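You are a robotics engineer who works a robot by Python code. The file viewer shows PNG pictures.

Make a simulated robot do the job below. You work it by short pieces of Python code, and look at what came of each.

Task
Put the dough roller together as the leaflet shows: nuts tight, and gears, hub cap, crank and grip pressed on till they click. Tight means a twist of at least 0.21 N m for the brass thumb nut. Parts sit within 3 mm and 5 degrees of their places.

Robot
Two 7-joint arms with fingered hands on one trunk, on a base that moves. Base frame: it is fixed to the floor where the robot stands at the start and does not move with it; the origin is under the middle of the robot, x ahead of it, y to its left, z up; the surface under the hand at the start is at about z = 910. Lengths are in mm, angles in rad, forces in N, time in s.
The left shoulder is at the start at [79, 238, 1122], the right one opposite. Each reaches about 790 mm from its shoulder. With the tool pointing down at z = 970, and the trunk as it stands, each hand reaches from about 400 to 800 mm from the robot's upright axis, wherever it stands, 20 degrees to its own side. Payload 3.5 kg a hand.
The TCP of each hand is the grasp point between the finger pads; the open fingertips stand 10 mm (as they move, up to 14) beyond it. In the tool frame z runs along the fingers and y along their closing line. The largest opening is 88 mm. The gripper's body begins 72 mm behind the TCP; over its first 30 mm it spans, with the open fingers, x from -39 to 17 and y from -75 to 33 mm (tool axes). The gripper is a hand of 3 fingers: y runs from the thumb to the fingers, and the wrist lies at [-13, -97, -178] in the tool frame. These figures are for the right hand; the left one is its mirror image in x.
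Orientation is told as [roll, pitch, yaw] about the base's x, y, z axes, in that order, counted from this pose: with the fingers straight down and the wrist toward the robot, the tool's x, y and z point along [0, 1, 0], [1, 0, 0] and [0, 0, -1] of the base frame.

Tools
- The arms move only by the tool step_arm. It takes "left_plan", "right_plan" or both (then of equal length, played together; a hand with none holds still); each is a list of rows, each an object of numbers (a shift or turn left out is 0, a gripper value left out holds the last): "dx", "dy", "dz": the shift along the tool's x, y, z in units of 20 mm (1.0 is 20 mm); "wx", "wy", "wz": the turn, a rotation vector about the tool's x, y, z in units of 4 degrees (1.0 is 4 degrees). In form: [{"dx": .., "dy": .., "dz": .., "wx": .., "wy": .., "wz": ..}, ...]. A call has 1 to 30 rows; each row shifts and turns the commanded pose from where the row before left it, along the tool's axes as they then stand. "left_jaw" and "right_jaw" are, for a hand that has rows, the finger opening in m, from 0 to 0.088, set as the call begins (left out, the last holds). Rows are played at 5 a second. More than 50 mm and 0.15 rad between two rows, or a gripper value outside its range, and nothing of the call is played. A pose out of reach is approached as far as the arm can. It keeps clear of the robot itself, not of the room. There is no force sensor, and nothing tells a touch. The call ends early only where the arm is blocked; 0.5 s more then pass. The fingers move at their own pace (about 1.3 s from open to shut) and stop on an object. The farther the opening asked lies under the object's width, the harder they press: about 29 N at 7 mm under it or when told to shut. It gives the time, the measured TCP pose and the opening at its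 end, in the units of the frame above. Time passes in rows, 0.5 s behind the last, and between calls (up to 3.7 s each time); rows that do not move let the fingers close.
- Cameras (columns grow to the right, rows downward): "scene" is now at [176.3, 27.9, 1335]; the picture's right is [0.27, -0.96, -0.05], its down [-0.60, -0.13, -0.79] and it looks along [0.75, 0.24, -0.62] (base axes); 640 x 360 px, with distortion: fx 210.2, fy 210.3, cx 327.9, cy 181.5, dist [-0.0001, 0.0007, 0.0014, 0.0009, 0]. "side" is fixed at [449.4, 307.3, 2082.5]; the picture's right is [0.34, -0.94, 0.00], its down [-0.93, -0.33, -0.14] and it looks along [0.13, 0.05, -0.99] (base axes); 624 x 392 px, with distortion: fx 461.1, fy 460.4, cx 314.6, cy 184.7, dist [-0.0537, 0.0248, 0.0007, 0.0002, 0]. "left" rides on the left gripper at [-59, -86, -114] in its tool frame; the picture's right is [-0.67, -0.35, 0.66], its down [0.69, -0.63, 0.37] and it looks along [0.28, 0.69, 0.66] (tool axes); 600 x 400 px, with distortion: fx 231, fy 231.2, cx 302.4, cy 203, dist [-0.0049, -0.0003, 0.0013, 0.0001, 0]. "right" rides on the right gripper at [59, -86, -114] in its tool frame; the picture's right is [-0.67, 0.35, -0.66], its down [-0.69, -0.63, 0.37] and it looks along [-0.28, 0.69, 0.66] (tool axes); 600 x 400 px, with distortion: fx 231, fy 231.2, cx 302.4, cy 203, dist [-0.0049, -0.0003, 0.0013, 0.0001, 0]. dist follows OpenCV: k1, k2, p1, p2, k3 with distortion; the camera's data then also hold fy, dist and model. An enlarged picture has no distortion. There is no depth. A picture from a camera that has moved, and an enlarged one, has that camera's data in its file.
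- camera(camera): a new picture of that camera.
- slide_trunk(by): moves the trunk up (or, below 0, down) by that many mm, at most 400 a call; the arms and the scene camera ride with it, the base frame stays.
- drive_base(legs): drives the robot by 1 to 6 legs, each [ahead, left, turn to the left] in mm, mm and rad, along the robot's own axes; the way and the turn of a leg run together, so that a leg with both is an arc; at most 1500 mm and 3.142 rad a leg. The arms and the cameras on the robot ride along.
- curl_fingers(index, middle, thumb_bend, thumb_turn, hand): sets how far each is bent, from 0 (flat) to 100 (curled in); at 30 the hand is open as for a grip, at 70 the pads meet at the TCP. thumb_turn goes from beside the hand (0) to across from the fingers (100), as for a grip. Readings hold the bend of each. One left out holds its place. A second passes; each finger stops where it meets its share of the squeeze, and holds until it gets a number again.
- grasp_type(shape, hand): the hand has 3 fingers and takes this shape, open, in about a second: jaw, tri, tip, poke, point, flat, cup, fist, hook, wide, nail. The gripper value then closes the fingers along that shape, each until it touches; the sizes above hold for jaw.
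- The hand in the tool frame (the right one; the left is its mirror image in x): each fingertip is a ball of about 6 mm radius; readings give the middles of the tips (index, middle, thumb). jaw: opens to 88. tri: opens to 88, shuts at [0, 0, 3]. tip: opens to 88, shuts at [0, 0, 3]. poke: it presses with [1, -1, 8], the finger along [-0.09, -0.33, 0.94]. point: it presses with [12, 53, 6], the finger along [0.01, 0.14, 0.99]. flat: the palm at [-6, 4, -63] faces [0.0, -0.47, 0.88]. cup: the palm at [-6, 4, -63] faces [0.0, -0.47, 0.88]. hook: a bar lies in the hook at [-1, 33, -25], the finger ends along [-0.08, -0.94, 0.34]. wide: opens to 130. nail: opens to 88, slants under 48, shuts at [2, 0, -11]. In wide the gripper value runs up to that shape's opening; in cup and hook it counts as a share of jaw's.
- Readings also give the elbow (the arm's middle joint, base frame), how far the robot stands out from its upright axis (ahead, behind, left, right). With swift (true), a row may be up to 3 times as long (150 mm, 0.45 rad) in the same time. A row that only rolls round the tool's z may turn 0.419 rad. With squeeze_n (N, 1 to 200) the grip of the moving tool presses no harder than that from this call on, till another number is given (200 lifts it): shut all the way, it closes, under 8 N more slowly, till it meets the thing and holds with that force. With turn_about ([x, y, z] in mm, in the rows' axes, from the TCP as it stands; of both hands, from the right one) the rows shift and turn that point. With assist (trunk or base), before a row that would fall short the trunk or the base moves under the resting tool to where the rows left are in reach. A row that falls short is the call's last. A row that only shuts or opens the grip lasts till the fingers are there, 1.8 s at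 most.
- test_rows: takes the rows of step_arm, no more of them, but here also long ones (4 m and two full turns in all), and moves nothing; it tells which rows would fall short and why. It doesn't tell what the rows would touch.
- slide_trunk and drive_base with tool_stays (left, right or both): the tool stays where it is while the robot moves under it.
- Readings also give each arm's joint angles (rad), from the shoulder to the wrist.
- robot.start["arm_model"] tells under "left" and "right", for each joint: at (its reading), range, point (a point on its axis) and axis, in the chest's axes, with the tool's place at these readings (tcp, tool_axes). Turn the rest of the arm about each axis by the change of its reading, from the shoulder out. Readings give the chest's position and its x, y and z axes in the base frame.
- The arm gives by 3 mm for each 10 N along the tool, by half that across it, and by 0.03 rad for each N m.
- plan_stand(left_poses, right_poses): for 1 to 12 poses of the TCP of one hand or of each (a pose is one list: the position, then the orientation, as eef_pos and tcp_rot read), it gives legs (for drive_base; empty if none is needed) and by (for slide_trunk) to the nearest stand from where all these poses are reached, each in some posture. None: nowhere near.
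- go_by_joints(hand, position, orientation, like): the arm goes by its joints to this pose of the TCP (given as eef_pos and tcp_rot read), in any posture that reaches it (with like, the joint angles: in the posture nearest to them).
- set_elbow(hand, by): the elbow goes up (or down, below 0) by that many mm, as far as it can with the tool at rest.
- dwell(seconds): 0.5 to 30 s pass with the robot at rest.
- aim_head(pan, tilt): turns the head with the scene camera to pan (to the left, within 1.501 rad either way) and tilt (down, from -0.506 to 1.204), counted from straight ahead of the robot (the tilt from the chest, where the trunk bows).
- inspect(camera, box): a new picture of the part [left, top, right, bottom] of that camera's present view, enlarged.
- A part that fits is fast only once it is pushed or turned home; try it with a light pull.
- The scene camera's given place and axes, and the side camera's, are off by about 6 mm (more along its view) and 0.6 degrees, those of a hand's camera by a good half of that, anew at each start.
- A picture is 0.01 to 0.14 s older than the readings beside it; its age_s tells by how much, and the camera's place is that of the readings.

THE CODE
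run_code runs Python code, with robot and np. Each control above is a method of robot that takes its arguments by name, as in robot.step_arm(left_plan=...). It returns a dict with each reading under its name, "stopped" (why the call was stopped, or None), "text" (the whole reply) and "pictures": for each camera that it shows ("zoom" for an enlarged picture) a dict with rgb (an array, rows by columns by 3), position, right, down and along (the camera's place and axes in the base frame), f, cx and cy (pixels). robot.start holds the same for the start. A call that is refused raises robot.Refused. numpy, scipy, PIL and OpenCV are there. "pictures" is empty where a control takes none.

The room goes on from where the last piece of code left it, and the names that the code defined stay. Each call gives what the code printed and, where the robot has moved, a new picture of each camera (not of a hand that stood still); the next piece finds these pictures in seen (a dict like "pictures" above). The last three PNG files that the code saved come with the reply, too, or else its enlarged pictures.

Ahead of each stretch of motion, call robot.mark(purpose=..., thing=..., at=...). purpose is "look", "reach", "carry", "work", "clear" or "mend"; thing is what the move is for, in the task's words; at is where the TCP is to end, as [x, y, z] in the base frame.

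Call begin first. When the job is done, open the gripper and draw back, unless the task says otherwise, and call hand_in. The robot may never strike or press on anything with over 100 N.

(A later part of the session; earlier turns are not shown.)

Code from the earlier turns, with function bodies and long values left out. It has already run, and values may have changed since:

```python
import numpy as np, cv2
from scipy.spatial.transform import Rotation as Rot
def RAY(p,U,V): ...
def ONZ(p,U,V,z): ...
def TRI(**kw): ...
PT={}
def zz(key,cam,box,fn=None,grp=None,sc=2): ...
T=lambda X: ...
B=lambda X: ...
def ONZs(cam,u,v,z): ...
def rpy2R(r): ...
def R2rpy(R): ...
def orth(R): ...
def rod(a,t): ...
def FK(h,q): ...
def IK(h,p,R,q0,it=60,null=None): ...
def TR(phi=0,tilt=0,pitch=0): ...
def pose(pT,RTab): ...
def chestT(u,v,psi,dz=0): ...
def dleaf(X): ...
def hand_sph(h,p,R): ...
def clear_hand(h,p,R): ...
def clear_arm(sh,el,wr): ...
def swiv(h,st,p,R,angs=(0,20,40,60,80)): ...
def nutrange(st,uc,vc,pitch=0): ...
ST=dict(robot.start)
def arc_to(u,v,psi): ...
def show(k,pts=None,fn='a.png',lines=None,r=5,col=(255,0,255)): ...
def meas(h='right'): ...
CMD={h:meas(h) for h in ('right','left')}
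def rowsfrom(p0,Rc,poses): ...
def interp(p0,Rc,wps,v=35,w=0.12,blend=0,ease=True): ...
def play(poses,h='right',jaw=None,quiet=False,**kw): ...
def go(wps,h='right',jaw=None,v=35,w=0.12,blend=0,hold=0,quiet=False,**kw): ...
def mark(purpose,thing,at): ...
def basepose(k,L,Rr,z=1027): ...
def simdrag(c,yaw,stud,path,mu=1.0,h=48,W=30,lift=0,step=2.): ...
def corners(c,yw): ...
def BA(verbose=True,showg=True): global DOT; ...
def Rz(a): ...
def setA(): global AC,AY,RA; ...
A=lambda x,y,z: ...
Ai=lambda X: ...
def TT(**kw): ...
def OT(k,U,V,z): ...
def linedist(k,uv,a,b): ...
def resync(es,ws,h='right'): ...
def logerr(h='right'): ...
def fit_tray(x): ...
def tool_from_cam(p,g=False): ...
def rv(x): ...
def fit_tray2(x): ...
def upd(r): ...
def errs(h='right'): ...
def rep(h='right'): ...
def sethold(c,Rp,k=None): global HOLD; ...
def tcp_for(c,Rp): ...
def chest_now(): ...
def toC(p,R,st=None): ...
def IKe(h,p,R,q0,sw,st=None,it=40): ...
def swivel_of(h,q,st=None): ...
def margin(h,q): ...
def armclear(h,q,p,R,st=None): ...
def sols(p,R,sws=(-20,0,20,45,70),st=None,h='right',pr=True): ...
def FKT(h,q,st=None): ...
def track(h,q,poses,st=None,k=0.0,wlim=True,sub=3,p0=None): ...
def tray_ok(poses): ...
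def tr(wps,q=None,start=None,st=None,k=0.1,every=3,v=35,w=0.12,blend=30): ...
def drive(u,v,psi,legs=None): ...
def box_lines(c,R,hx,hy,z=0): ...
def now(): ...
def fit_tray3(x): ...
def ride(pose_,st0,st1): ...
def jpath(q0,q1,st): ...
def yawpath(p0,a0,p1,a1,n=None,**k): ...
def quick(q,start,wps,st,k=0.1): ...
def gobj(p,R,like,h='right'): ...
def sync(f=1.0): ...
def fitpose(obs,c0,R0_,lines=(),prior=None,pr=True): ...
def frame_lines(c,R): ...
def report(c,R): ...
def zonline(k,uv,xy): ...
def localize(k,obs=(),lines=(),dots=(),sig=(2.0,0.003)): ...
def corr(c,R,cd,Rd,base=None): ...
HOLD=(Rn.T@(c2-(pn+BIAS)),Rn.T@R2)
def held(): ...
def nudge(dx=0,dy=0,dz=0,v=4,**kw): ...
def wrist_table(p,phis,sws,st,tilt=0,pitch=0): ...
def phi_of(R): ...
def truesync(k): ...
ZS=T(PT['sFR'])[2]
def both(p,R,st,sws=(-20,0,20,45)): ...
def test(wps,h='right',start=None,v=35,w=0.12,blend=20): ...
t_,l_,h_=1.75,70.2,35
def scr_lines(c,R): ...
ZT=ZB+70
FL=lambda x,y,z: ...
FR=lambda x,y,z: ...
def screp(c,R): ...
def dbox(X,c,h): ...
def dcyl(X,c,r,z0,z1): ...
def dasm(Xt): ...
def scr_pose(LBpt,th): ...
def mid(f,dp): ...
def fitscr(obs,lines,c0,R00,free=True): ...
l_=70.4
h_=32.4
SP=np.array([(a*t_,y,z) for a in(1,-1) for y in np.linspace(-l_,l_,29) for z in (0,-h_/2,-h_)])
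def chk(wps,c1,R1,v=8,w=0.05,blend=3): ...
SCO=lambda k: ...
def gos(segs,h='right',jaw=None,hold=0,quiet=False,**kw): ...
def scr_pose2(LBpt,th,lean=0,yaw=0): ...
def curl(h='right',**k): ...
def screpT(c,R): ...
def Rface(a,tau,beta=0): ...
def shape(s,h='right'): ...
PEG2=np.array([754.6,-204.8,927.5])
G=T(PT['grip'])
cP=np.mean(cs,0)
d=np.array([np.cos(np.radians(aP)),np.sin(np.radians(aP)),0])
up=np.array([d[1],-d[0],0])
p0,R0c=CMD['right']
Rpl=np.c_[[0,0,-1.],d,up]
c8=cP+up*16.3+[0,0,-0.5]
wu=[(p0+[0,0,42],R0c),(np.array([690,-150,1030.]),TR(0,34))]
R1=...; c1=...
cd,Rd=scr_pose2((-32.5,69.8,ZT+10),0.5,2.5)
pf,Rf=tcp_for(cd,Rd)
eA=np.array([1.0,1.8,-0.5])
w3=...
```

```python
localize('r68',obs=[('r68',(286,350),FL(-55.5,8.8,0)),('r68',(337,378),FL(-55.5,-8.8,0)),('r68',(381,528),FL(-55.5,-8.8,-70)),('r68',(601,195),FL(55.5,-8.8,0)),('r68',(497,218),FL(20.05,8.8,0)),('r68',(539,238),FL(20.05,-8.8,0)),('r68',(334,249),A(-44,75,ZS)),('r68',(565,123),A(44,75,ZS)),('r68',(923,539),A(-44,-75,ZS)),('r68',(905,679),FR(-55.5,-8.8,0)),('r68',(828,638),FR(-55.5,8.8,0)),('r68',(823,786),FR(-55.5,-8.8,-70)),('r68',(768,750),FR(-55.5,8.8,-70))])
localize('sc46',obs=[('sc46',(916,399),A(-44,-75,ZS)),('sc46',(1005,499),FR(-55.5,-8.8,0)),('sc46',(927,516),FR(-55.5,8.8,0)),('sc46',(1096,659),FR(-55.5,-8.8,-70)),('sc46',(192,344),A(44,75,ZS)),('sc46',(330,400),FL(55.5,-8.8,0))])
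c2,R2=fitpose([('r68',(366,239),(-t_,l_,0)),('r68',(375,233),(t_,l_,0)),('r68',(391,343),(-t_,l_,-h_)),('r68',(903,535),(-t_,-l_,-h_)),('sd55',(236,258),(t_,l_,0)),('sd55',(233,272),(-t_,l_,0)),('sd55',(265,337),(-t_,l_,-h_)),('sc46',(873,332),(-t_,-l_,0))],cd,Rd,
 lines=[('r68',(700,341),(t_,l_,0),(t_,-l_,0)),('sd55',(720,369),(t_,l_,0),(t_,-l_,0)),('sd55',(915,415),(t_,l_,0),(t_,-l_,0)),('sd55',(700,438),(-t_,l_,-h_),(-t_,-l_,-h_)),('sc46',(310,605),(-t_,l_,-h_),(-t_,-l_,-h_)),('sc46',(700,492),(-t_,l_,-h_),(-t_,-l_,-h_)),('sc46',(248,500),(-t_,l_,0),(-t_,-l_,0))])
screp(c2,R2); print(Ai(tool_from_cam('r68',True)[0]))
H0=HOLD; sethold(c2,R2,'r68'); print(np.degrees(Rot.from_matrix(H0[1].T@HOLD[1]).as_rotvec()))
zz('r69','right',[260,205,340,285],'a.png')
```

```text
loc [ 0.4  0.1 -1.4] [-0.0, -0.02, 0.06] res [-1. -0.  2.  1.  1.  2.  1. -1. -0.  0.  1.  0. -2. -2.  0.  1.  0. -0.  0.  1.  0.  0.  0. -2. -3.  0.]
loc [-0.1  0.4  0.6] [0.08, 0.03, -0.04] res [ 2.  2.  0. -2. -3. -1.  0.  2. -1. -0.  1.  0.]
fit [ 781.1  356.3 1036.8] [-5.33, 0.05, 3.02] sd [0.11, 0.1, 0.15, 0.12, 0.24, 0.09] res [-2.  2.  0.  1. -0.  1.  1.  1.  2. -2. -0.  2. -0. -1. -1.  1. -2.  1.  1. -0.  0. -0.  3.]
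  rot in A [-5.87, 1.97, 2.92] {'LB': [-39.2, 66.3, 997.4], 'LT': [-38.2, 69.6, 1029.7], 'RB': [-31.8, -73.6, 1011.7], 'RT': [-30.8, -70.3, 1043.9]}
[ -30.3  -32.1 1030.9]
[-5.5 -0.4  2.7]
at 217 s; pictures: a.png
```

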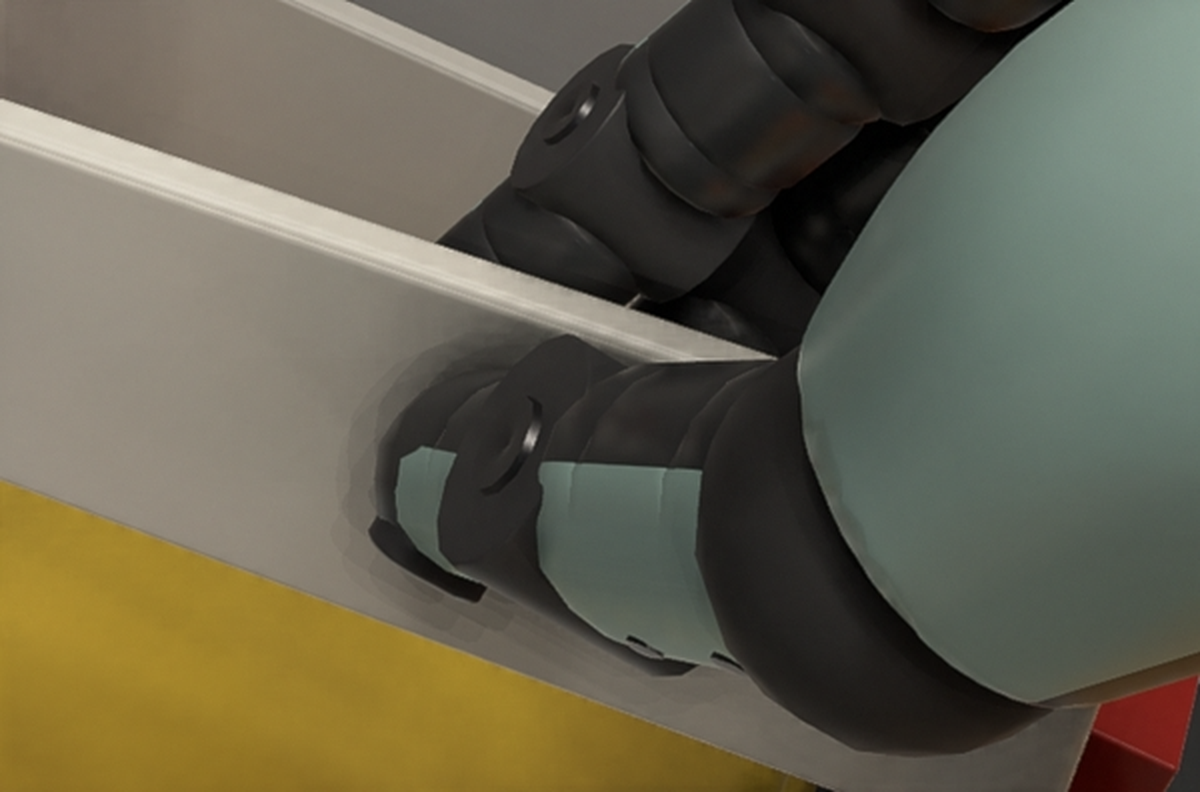

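```python
w=[corr(c2,R2,*scr_pose2((-38.2,69.6,998.6),4.6,2,2.3)),corr(c2,R2,*scr_pose2((-32.7,69.6,997),3,2,-0.1)),corr(c2,R2,*scr_pose2((-33.2,69.6,993.5),3,2,0))]
print([ (x[0]-CMD['right'][0]).round(1) for x in w],[round(clear_hand('right',*x)) for x in w])
play([w[0],interp(*w[0],[w[1]],v=0.5,w=1,ease=False)[len(interp(*w[0],[w[1]],v=0.5,w=1,ease=False))//2-1],w[1],w[2]]); print(ST['right_fingertips'],ST['right_bend'])
zz('r70','right',[140,170,210,240],'a.png'); zz('sd56','side',[255,85,345,145],'b.png'); zz('r71','right',[310,255,370,315],'c.png')
```

```text
[array([ 0.3,  2.5, -1. ]), array([ 1.3,  1.3, -5.4]), array([ 1. ,  1.3, -8.9])] [17, 18, 19]
t=217.9 right cmd [ 782.7  323.7 1023.2] err [-0.   1.3 -0.5] [0.03, -0.35, 0.0] eeferr [-1.   0.9 -0.7] w 0.1 elb [ 538.  -28. 1048.] q [1.28, 0.67, -0.72, 1.63, 1.02, -1.39, 1.91] 
[[3.6, 3.9, 4.4], [-9.3, 2.7, 4.0], [0.0, -7.8, 1.7]] [70.0, 71.0, 68.0, 100.0]
at 218 s; pictures: scene, right, side, a.png, b.png, c.png
```

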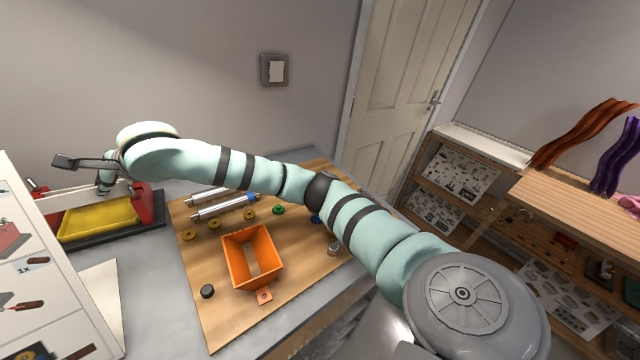

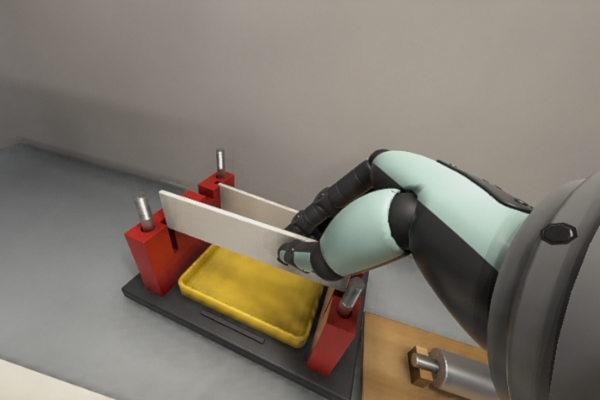

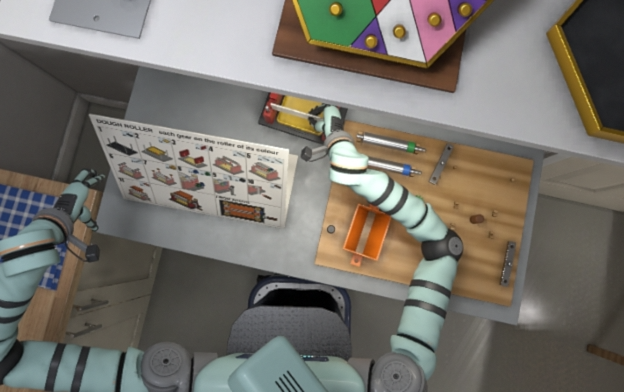

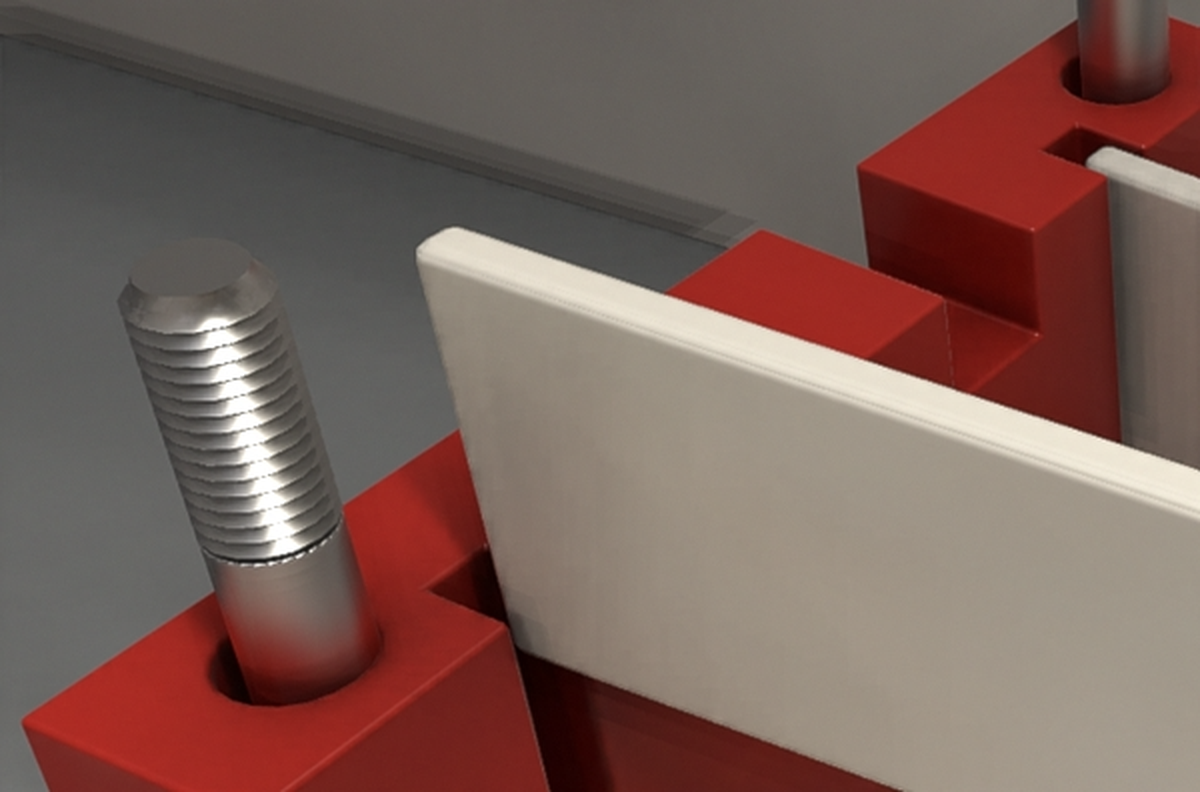

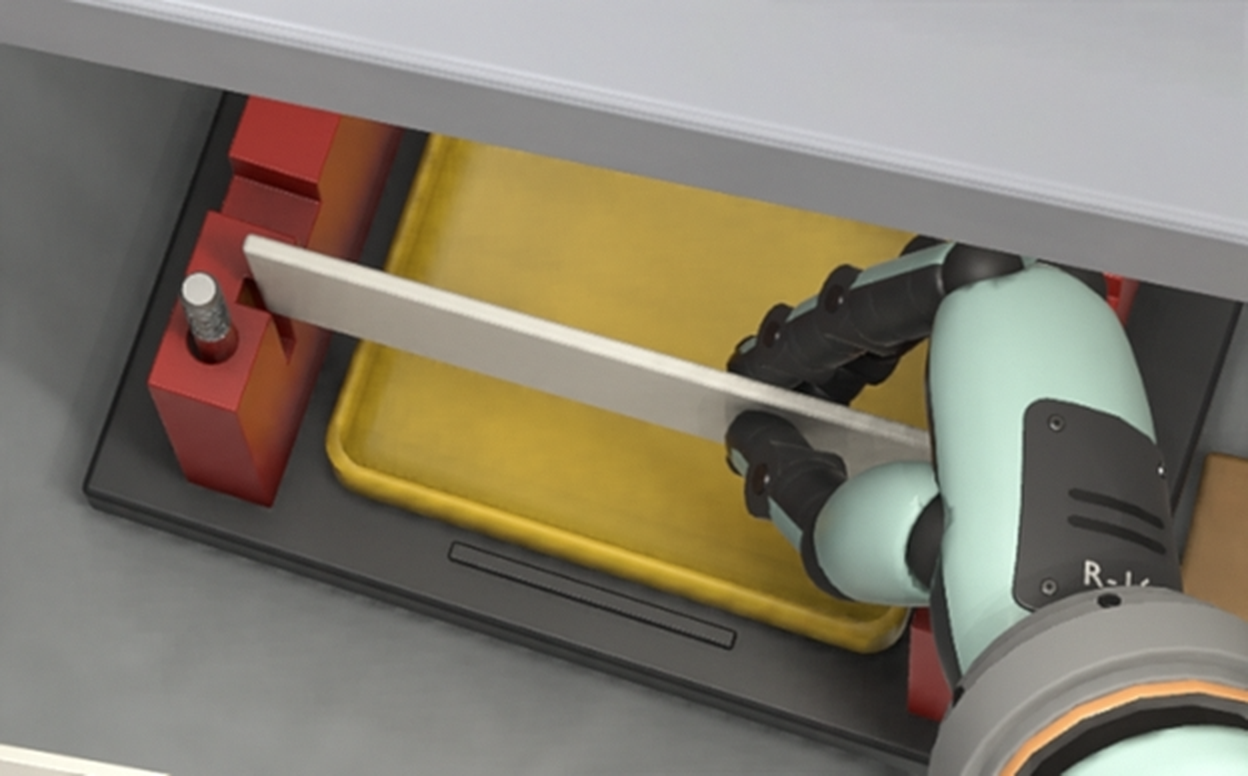

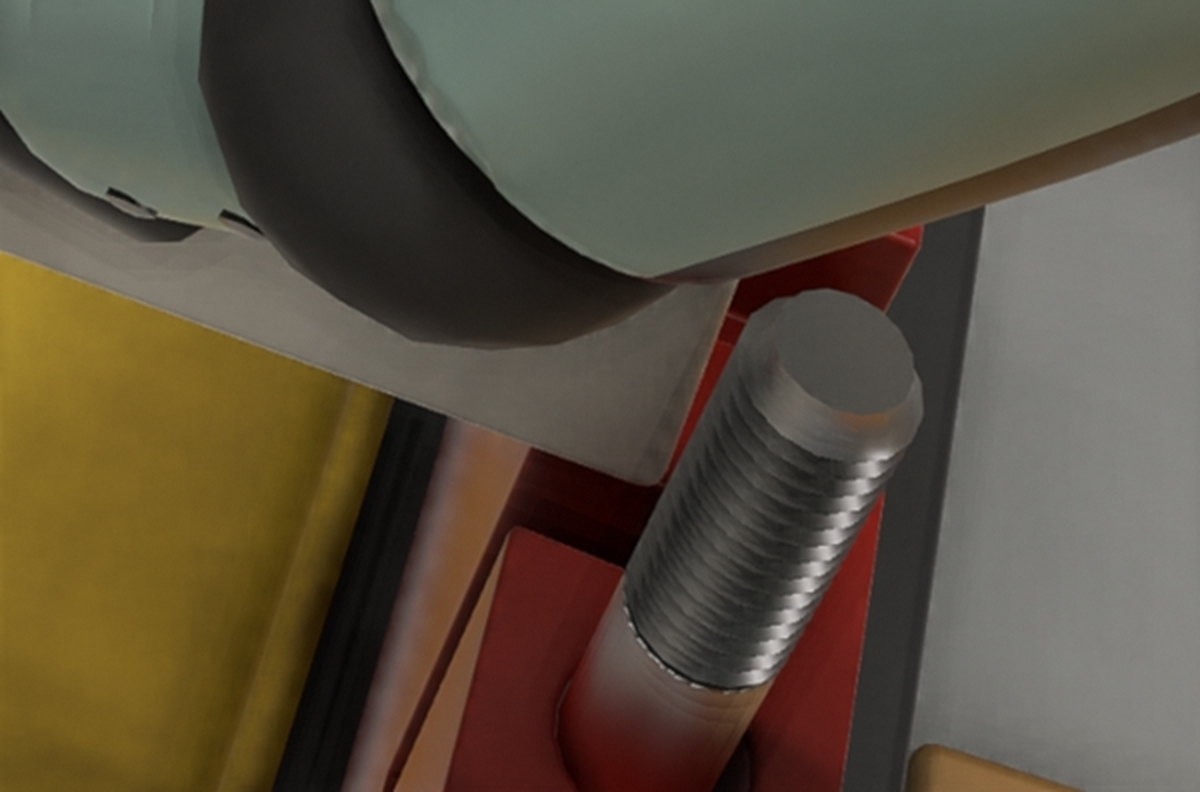

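```python
zz('r72','right',[80,110,400,380],'a.png'); zz('sc47','scene',[100,160,160,215],'b.png')
localize('r70',obs=[('r70',(22,722),FL(-55.5,8.8,0)),('r70',(1033,231),FL(20.05,-8.8,0)),('r70',(858,167),FL(20.05,8.8,0)),('r70',(763,229),FL(8.75,8.8,0)),('r70',(944,300),FL(8.75,-8.8,0)),('r70',(192,267),A(-44,75,ZS)),('r71',(846,352),A(-44,-75,ZS)),('r70',(504,623),A(-36,66.3,ZT)),('r71',(511,528),A(-35.6,-66.6,ZT))])
c2,R2=fitpose([('r70',(415,253),(-t_,l_,0)),('r70',(452,225),(t_,l_,0)),('r71',(662,492),(-t_,-l_,-h_)),('sd56',(249,233),(t_,l_,0)),('sd56',(244,247),(-t_,l_,0))],*scr_pose2((-33.2,68.6,994),3,2,0),
 lines=[('r70',(1100,437),(t_,l_,0),(t_,-l_,0)),('r70',(530,653),(-t_,l_,-h_),(-t_,-l_,-h_)),('r70',(505,605),(-t_,l_,0),(-t_,l_,-h_)),('r71',(200,325),(-t_,l_,-h_),(-t_,-l_,-h_)),('r71',(736,285),(-t_,-l_,0),(-t_,-l_,-h_)),('sd56',(720,370),(t_,l_,0),(t_,-l_,0)),('sd56',(925,430),(t_,l_,0),(t_,-l_,0)),('sd56',(700,437),(-t_,l_,-h_),(-t_,-l_,-h_)),('sd56',(300,324),(-t_,l_,-h_),(-t_,-l_,-h_))])
screp(c2,R2)
```

```text
loc [-0.3 -0.7 -2. ] [-0.04, -0.55, 0.13] res [-4. -8.  2.  3. -1.  2. -1.  2.  1.  0. -3.  5. -3.  7.  5. -2.  5. -9.]
fit [ 783.9  355.9 1029.4] [-0.43, -0.66, 0.39] sd [0.07, 0.08, 0.1, 0.11, 0.13, 0.08] res [-4. -2.  5.  1. -1.  0.  1.  0.  0.  4.  2. -3.  0.  1.  0. -1. -1.  1.  5.]
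  rot in A [-3.37, 1.29, 0.41] {'LB': [-32.9, 67.9, 992.9], 'LT': [-32.2, 69.8, 1025.3], 'RB': [-31.8, -72.6, 1001.2], 'RT': [-31.1, -70.7, 1033.5]}
at 218 s; pictures: a.png, b.png
```

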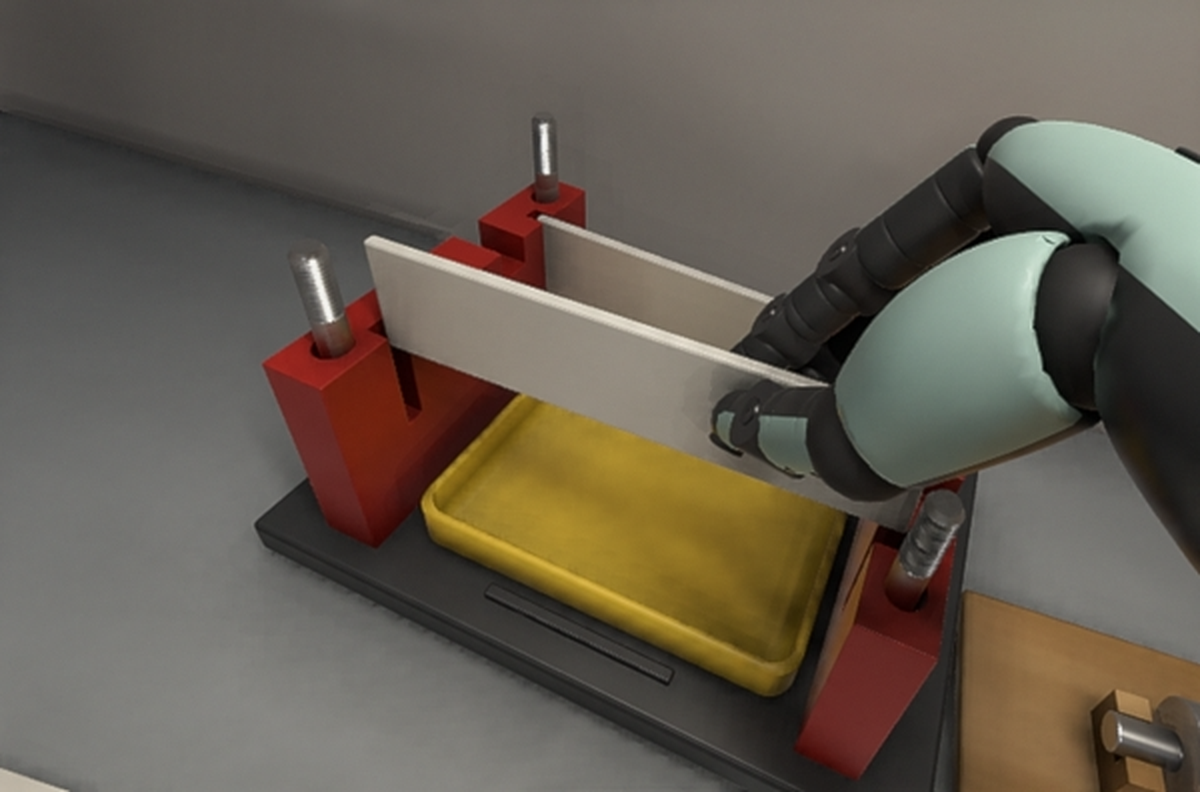

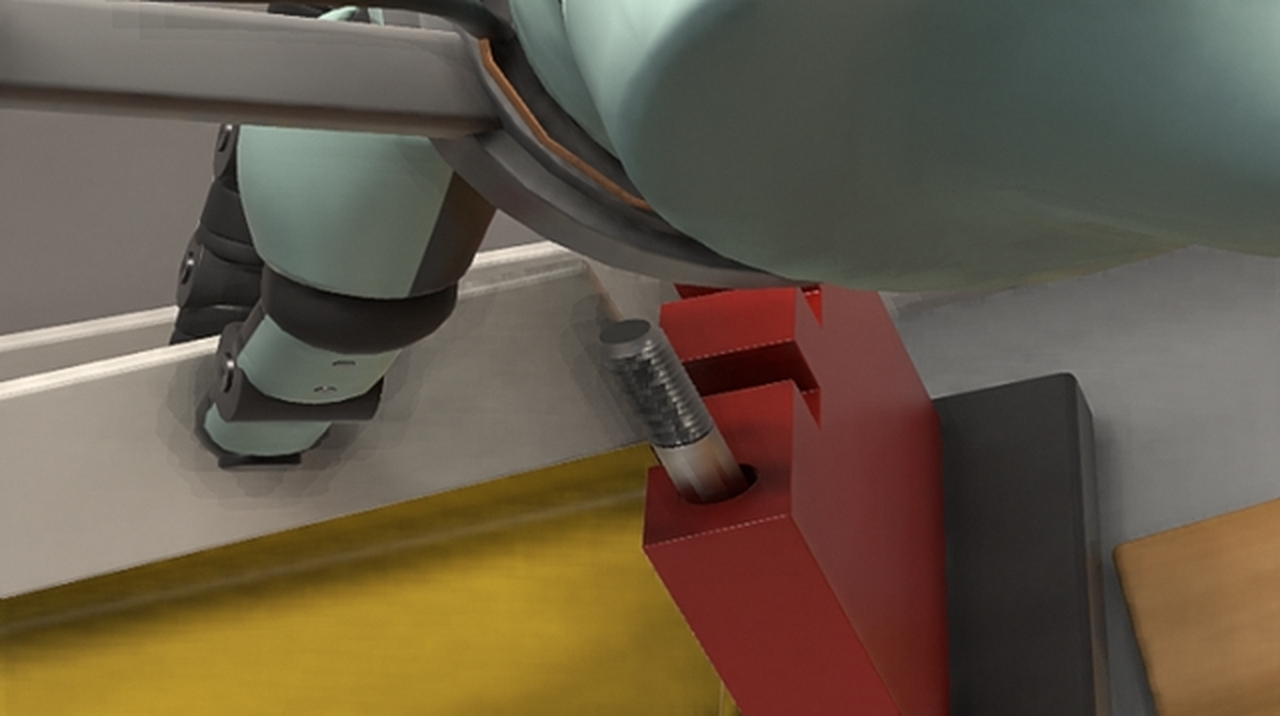

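```python
p0,R0c=CMD['right']
pa=p0+RA@[-1.0,2.0,-0.5]
play([(pa,R0c),(pa+[0,0,-2],R0c),(pa+[0,0,-5],R0c),(pa+[0,0,-8],R0c)]); print(ST['right_fingertips'],ST['right_bend'])
zz('r73','right',[80,110,400,380],'a.png'); zz('sd57','side',[255,85,345,145],'b.png'); zz('r74','right',[310,250,370,310],'c.png')
```

```text
t=219.0 right cmd [ 782.   325.8 1014.7] err [0.2 1.9 0.5] [0.02, -0.32, 0.07] eeferr [-2.1  2.9 -0.3] w 0.1 elb [ 536.  -24. 1041.] q [1.26, 0.66, -0.73, 1.63, 1.0, -1.38, 1.91] 
[[3.6, 3.9, 4.4], [-9.3, 2.7, 4.0], [0.0, -7.8, 1.7]] [70.0, 71.0, 68.0, 100.0]
at 219 s; pictures: scene, right, side, a.png, b.png, c.png
```

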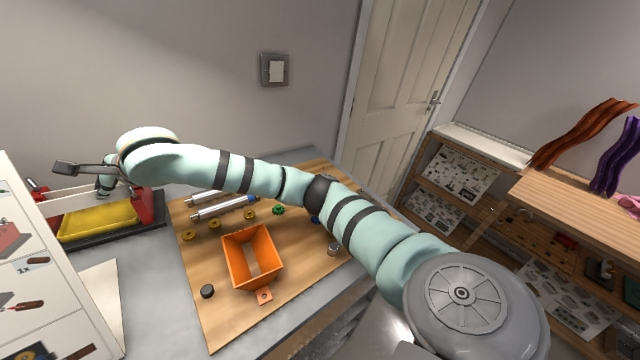

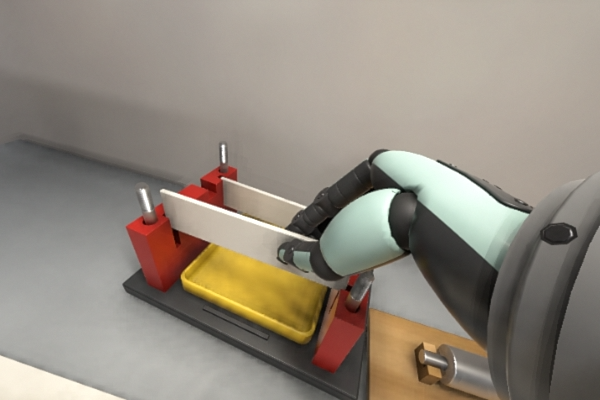

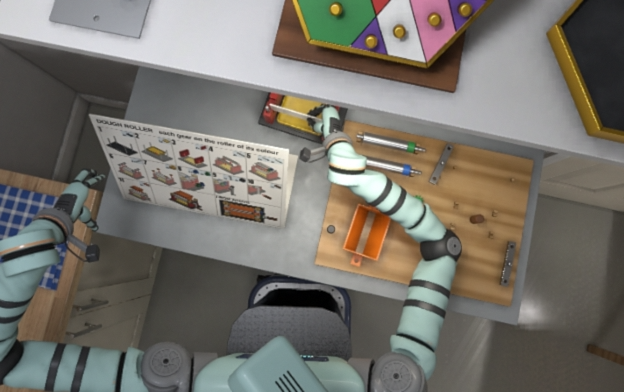

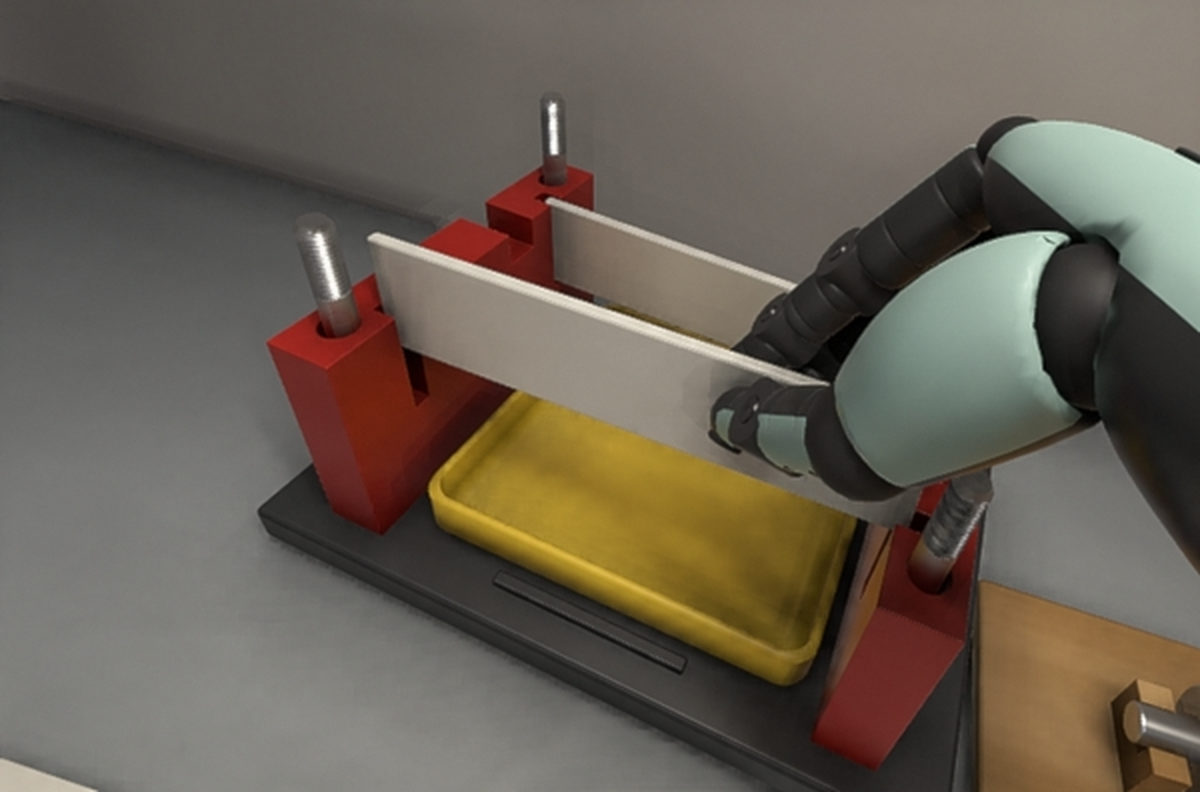

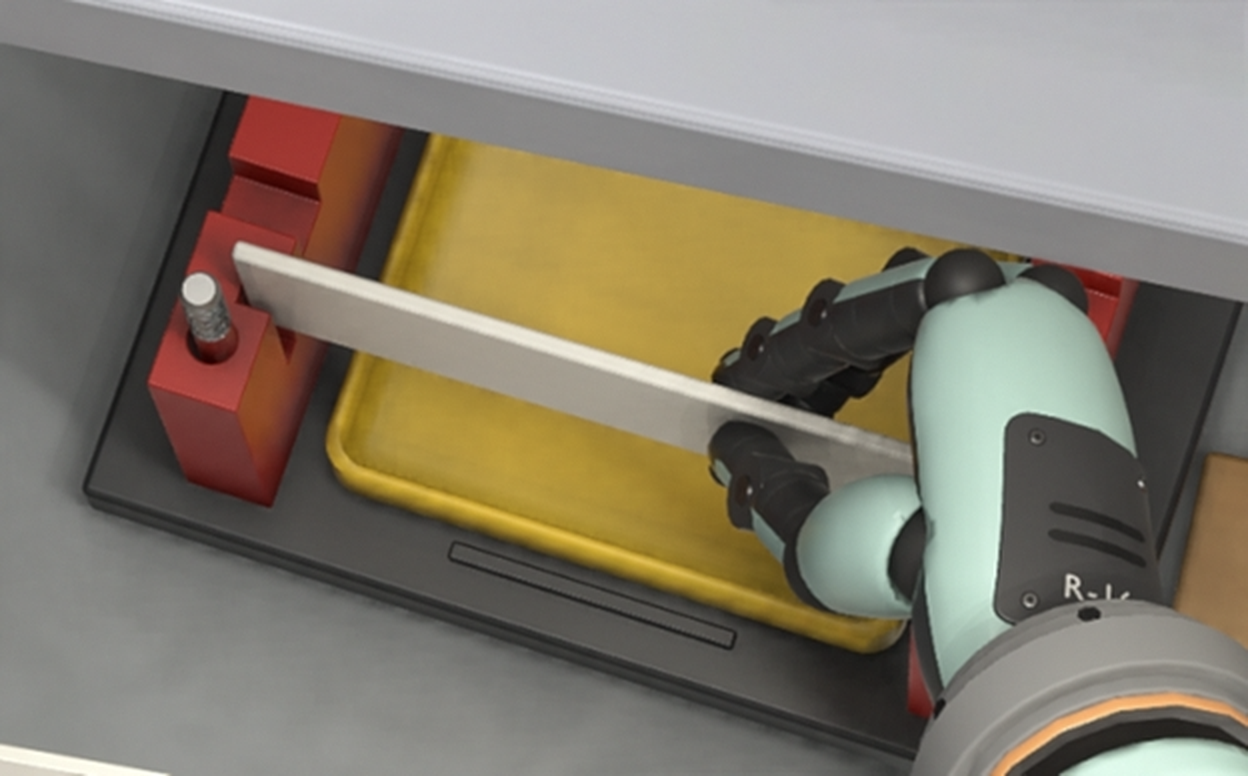

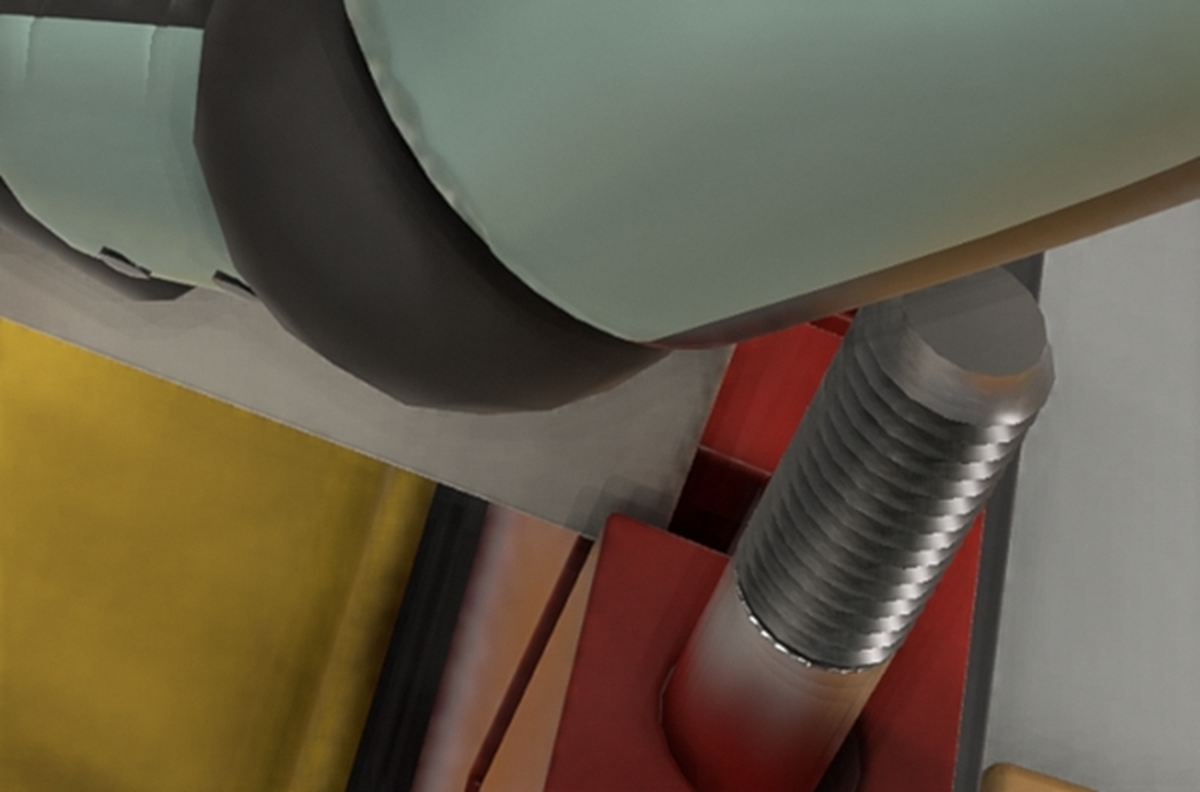

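```python
nudge(0,-1.2,-17.5,v=6)
mark('clear','scraper',CMD['right'][0]+[20,-10,60])
go([CMD['right']],jaw=16,hold=1)
zz('r75','right',[80,110,400,380],'a.png'); zz('sd58','side',[255,85,345,145],'b.png'); zz('sc48','scene',[15,130,165,230],'c.png')
```

```text
t=220.1 right cmd [781.8 324.6 997.2] err [0.2 1.7 0.2] [0.02, -0.3, 0.13] eeferr [-1.5  1.7  0. ] w 0.1 elb [ 531.  -28. 1030.] q [1.23, 0.65, -0.74, 1.64, 0.96, -1.35, 1.91] 
t=221.5 right cmd [781.8 324.6 997.2] err [0.3 1.6 0.4] [0.02, -0.31, 0.1] eeferr [-1.5  1.6  0.2] w 15.6 elb [ 531.  -28. 1030.] q [1.23, 0.65, -0.74, 1.64, 0.96, -1.35, 1.91]
at 222 s; pictures: scene, right, side, a.png, b.png, c.png
```

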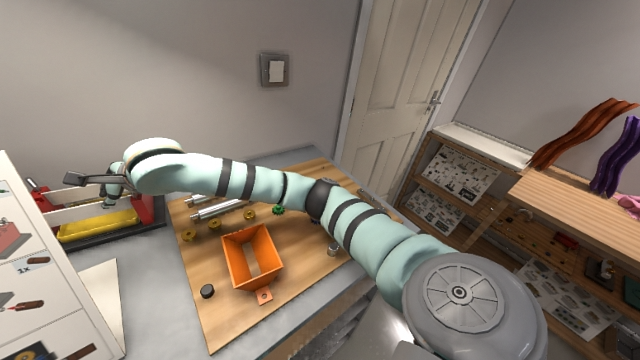

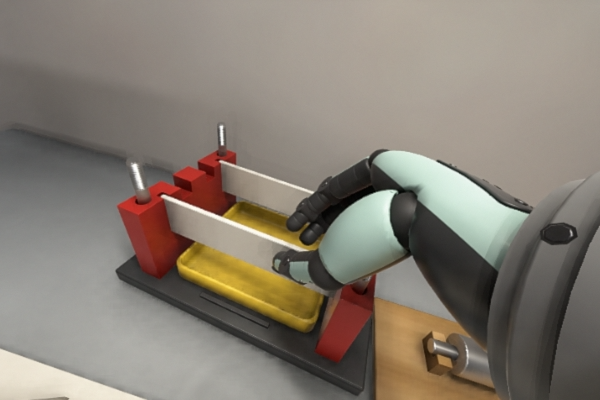

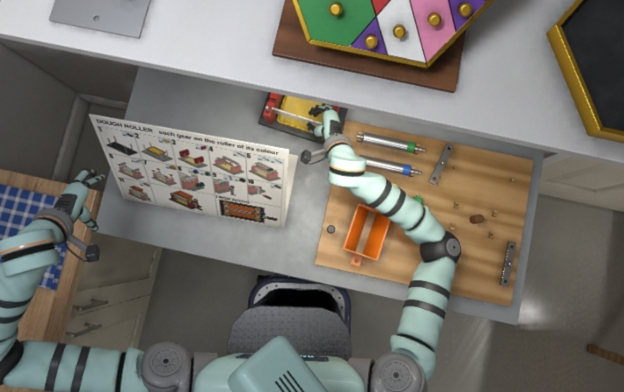

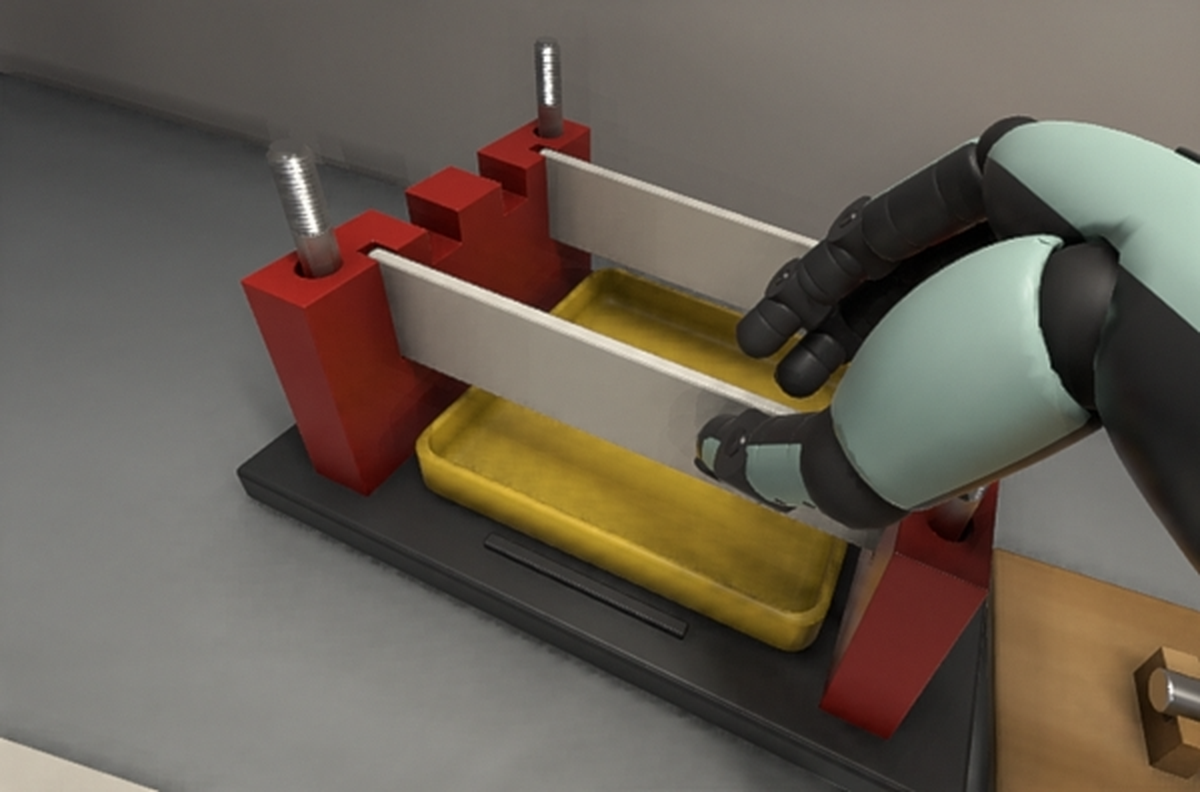

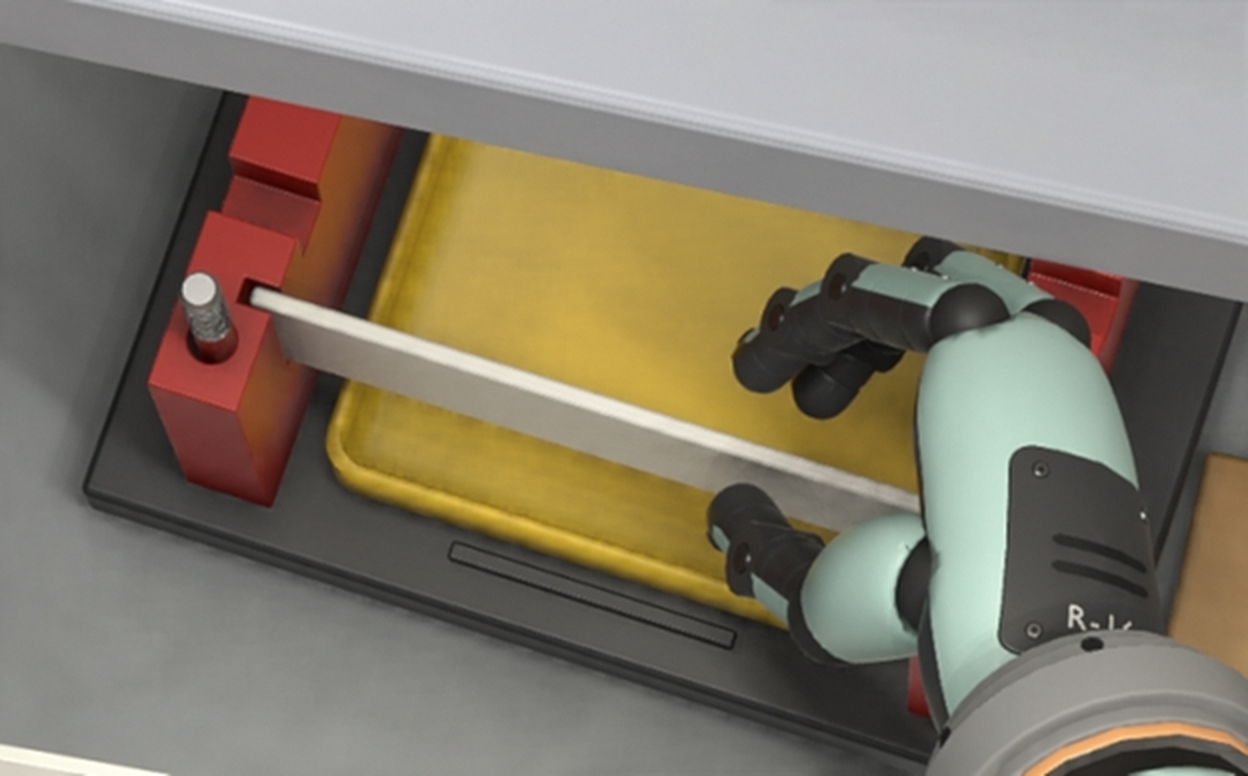

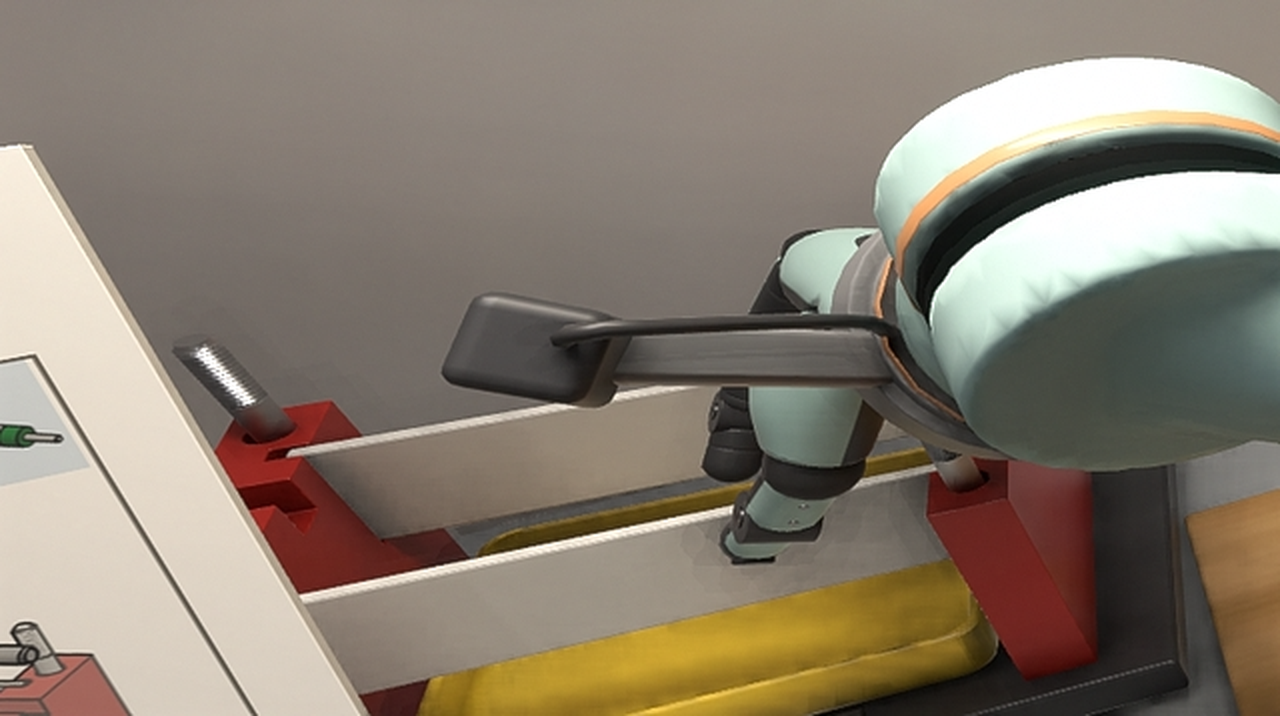

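```python
show('sd37',fn='a.png'); show('r47',fn='b.png'); zz('lf','side',[88,112,300,232],'c.png')
```

```text
at 222 s; pictures: a.png, b.png, c.png
```

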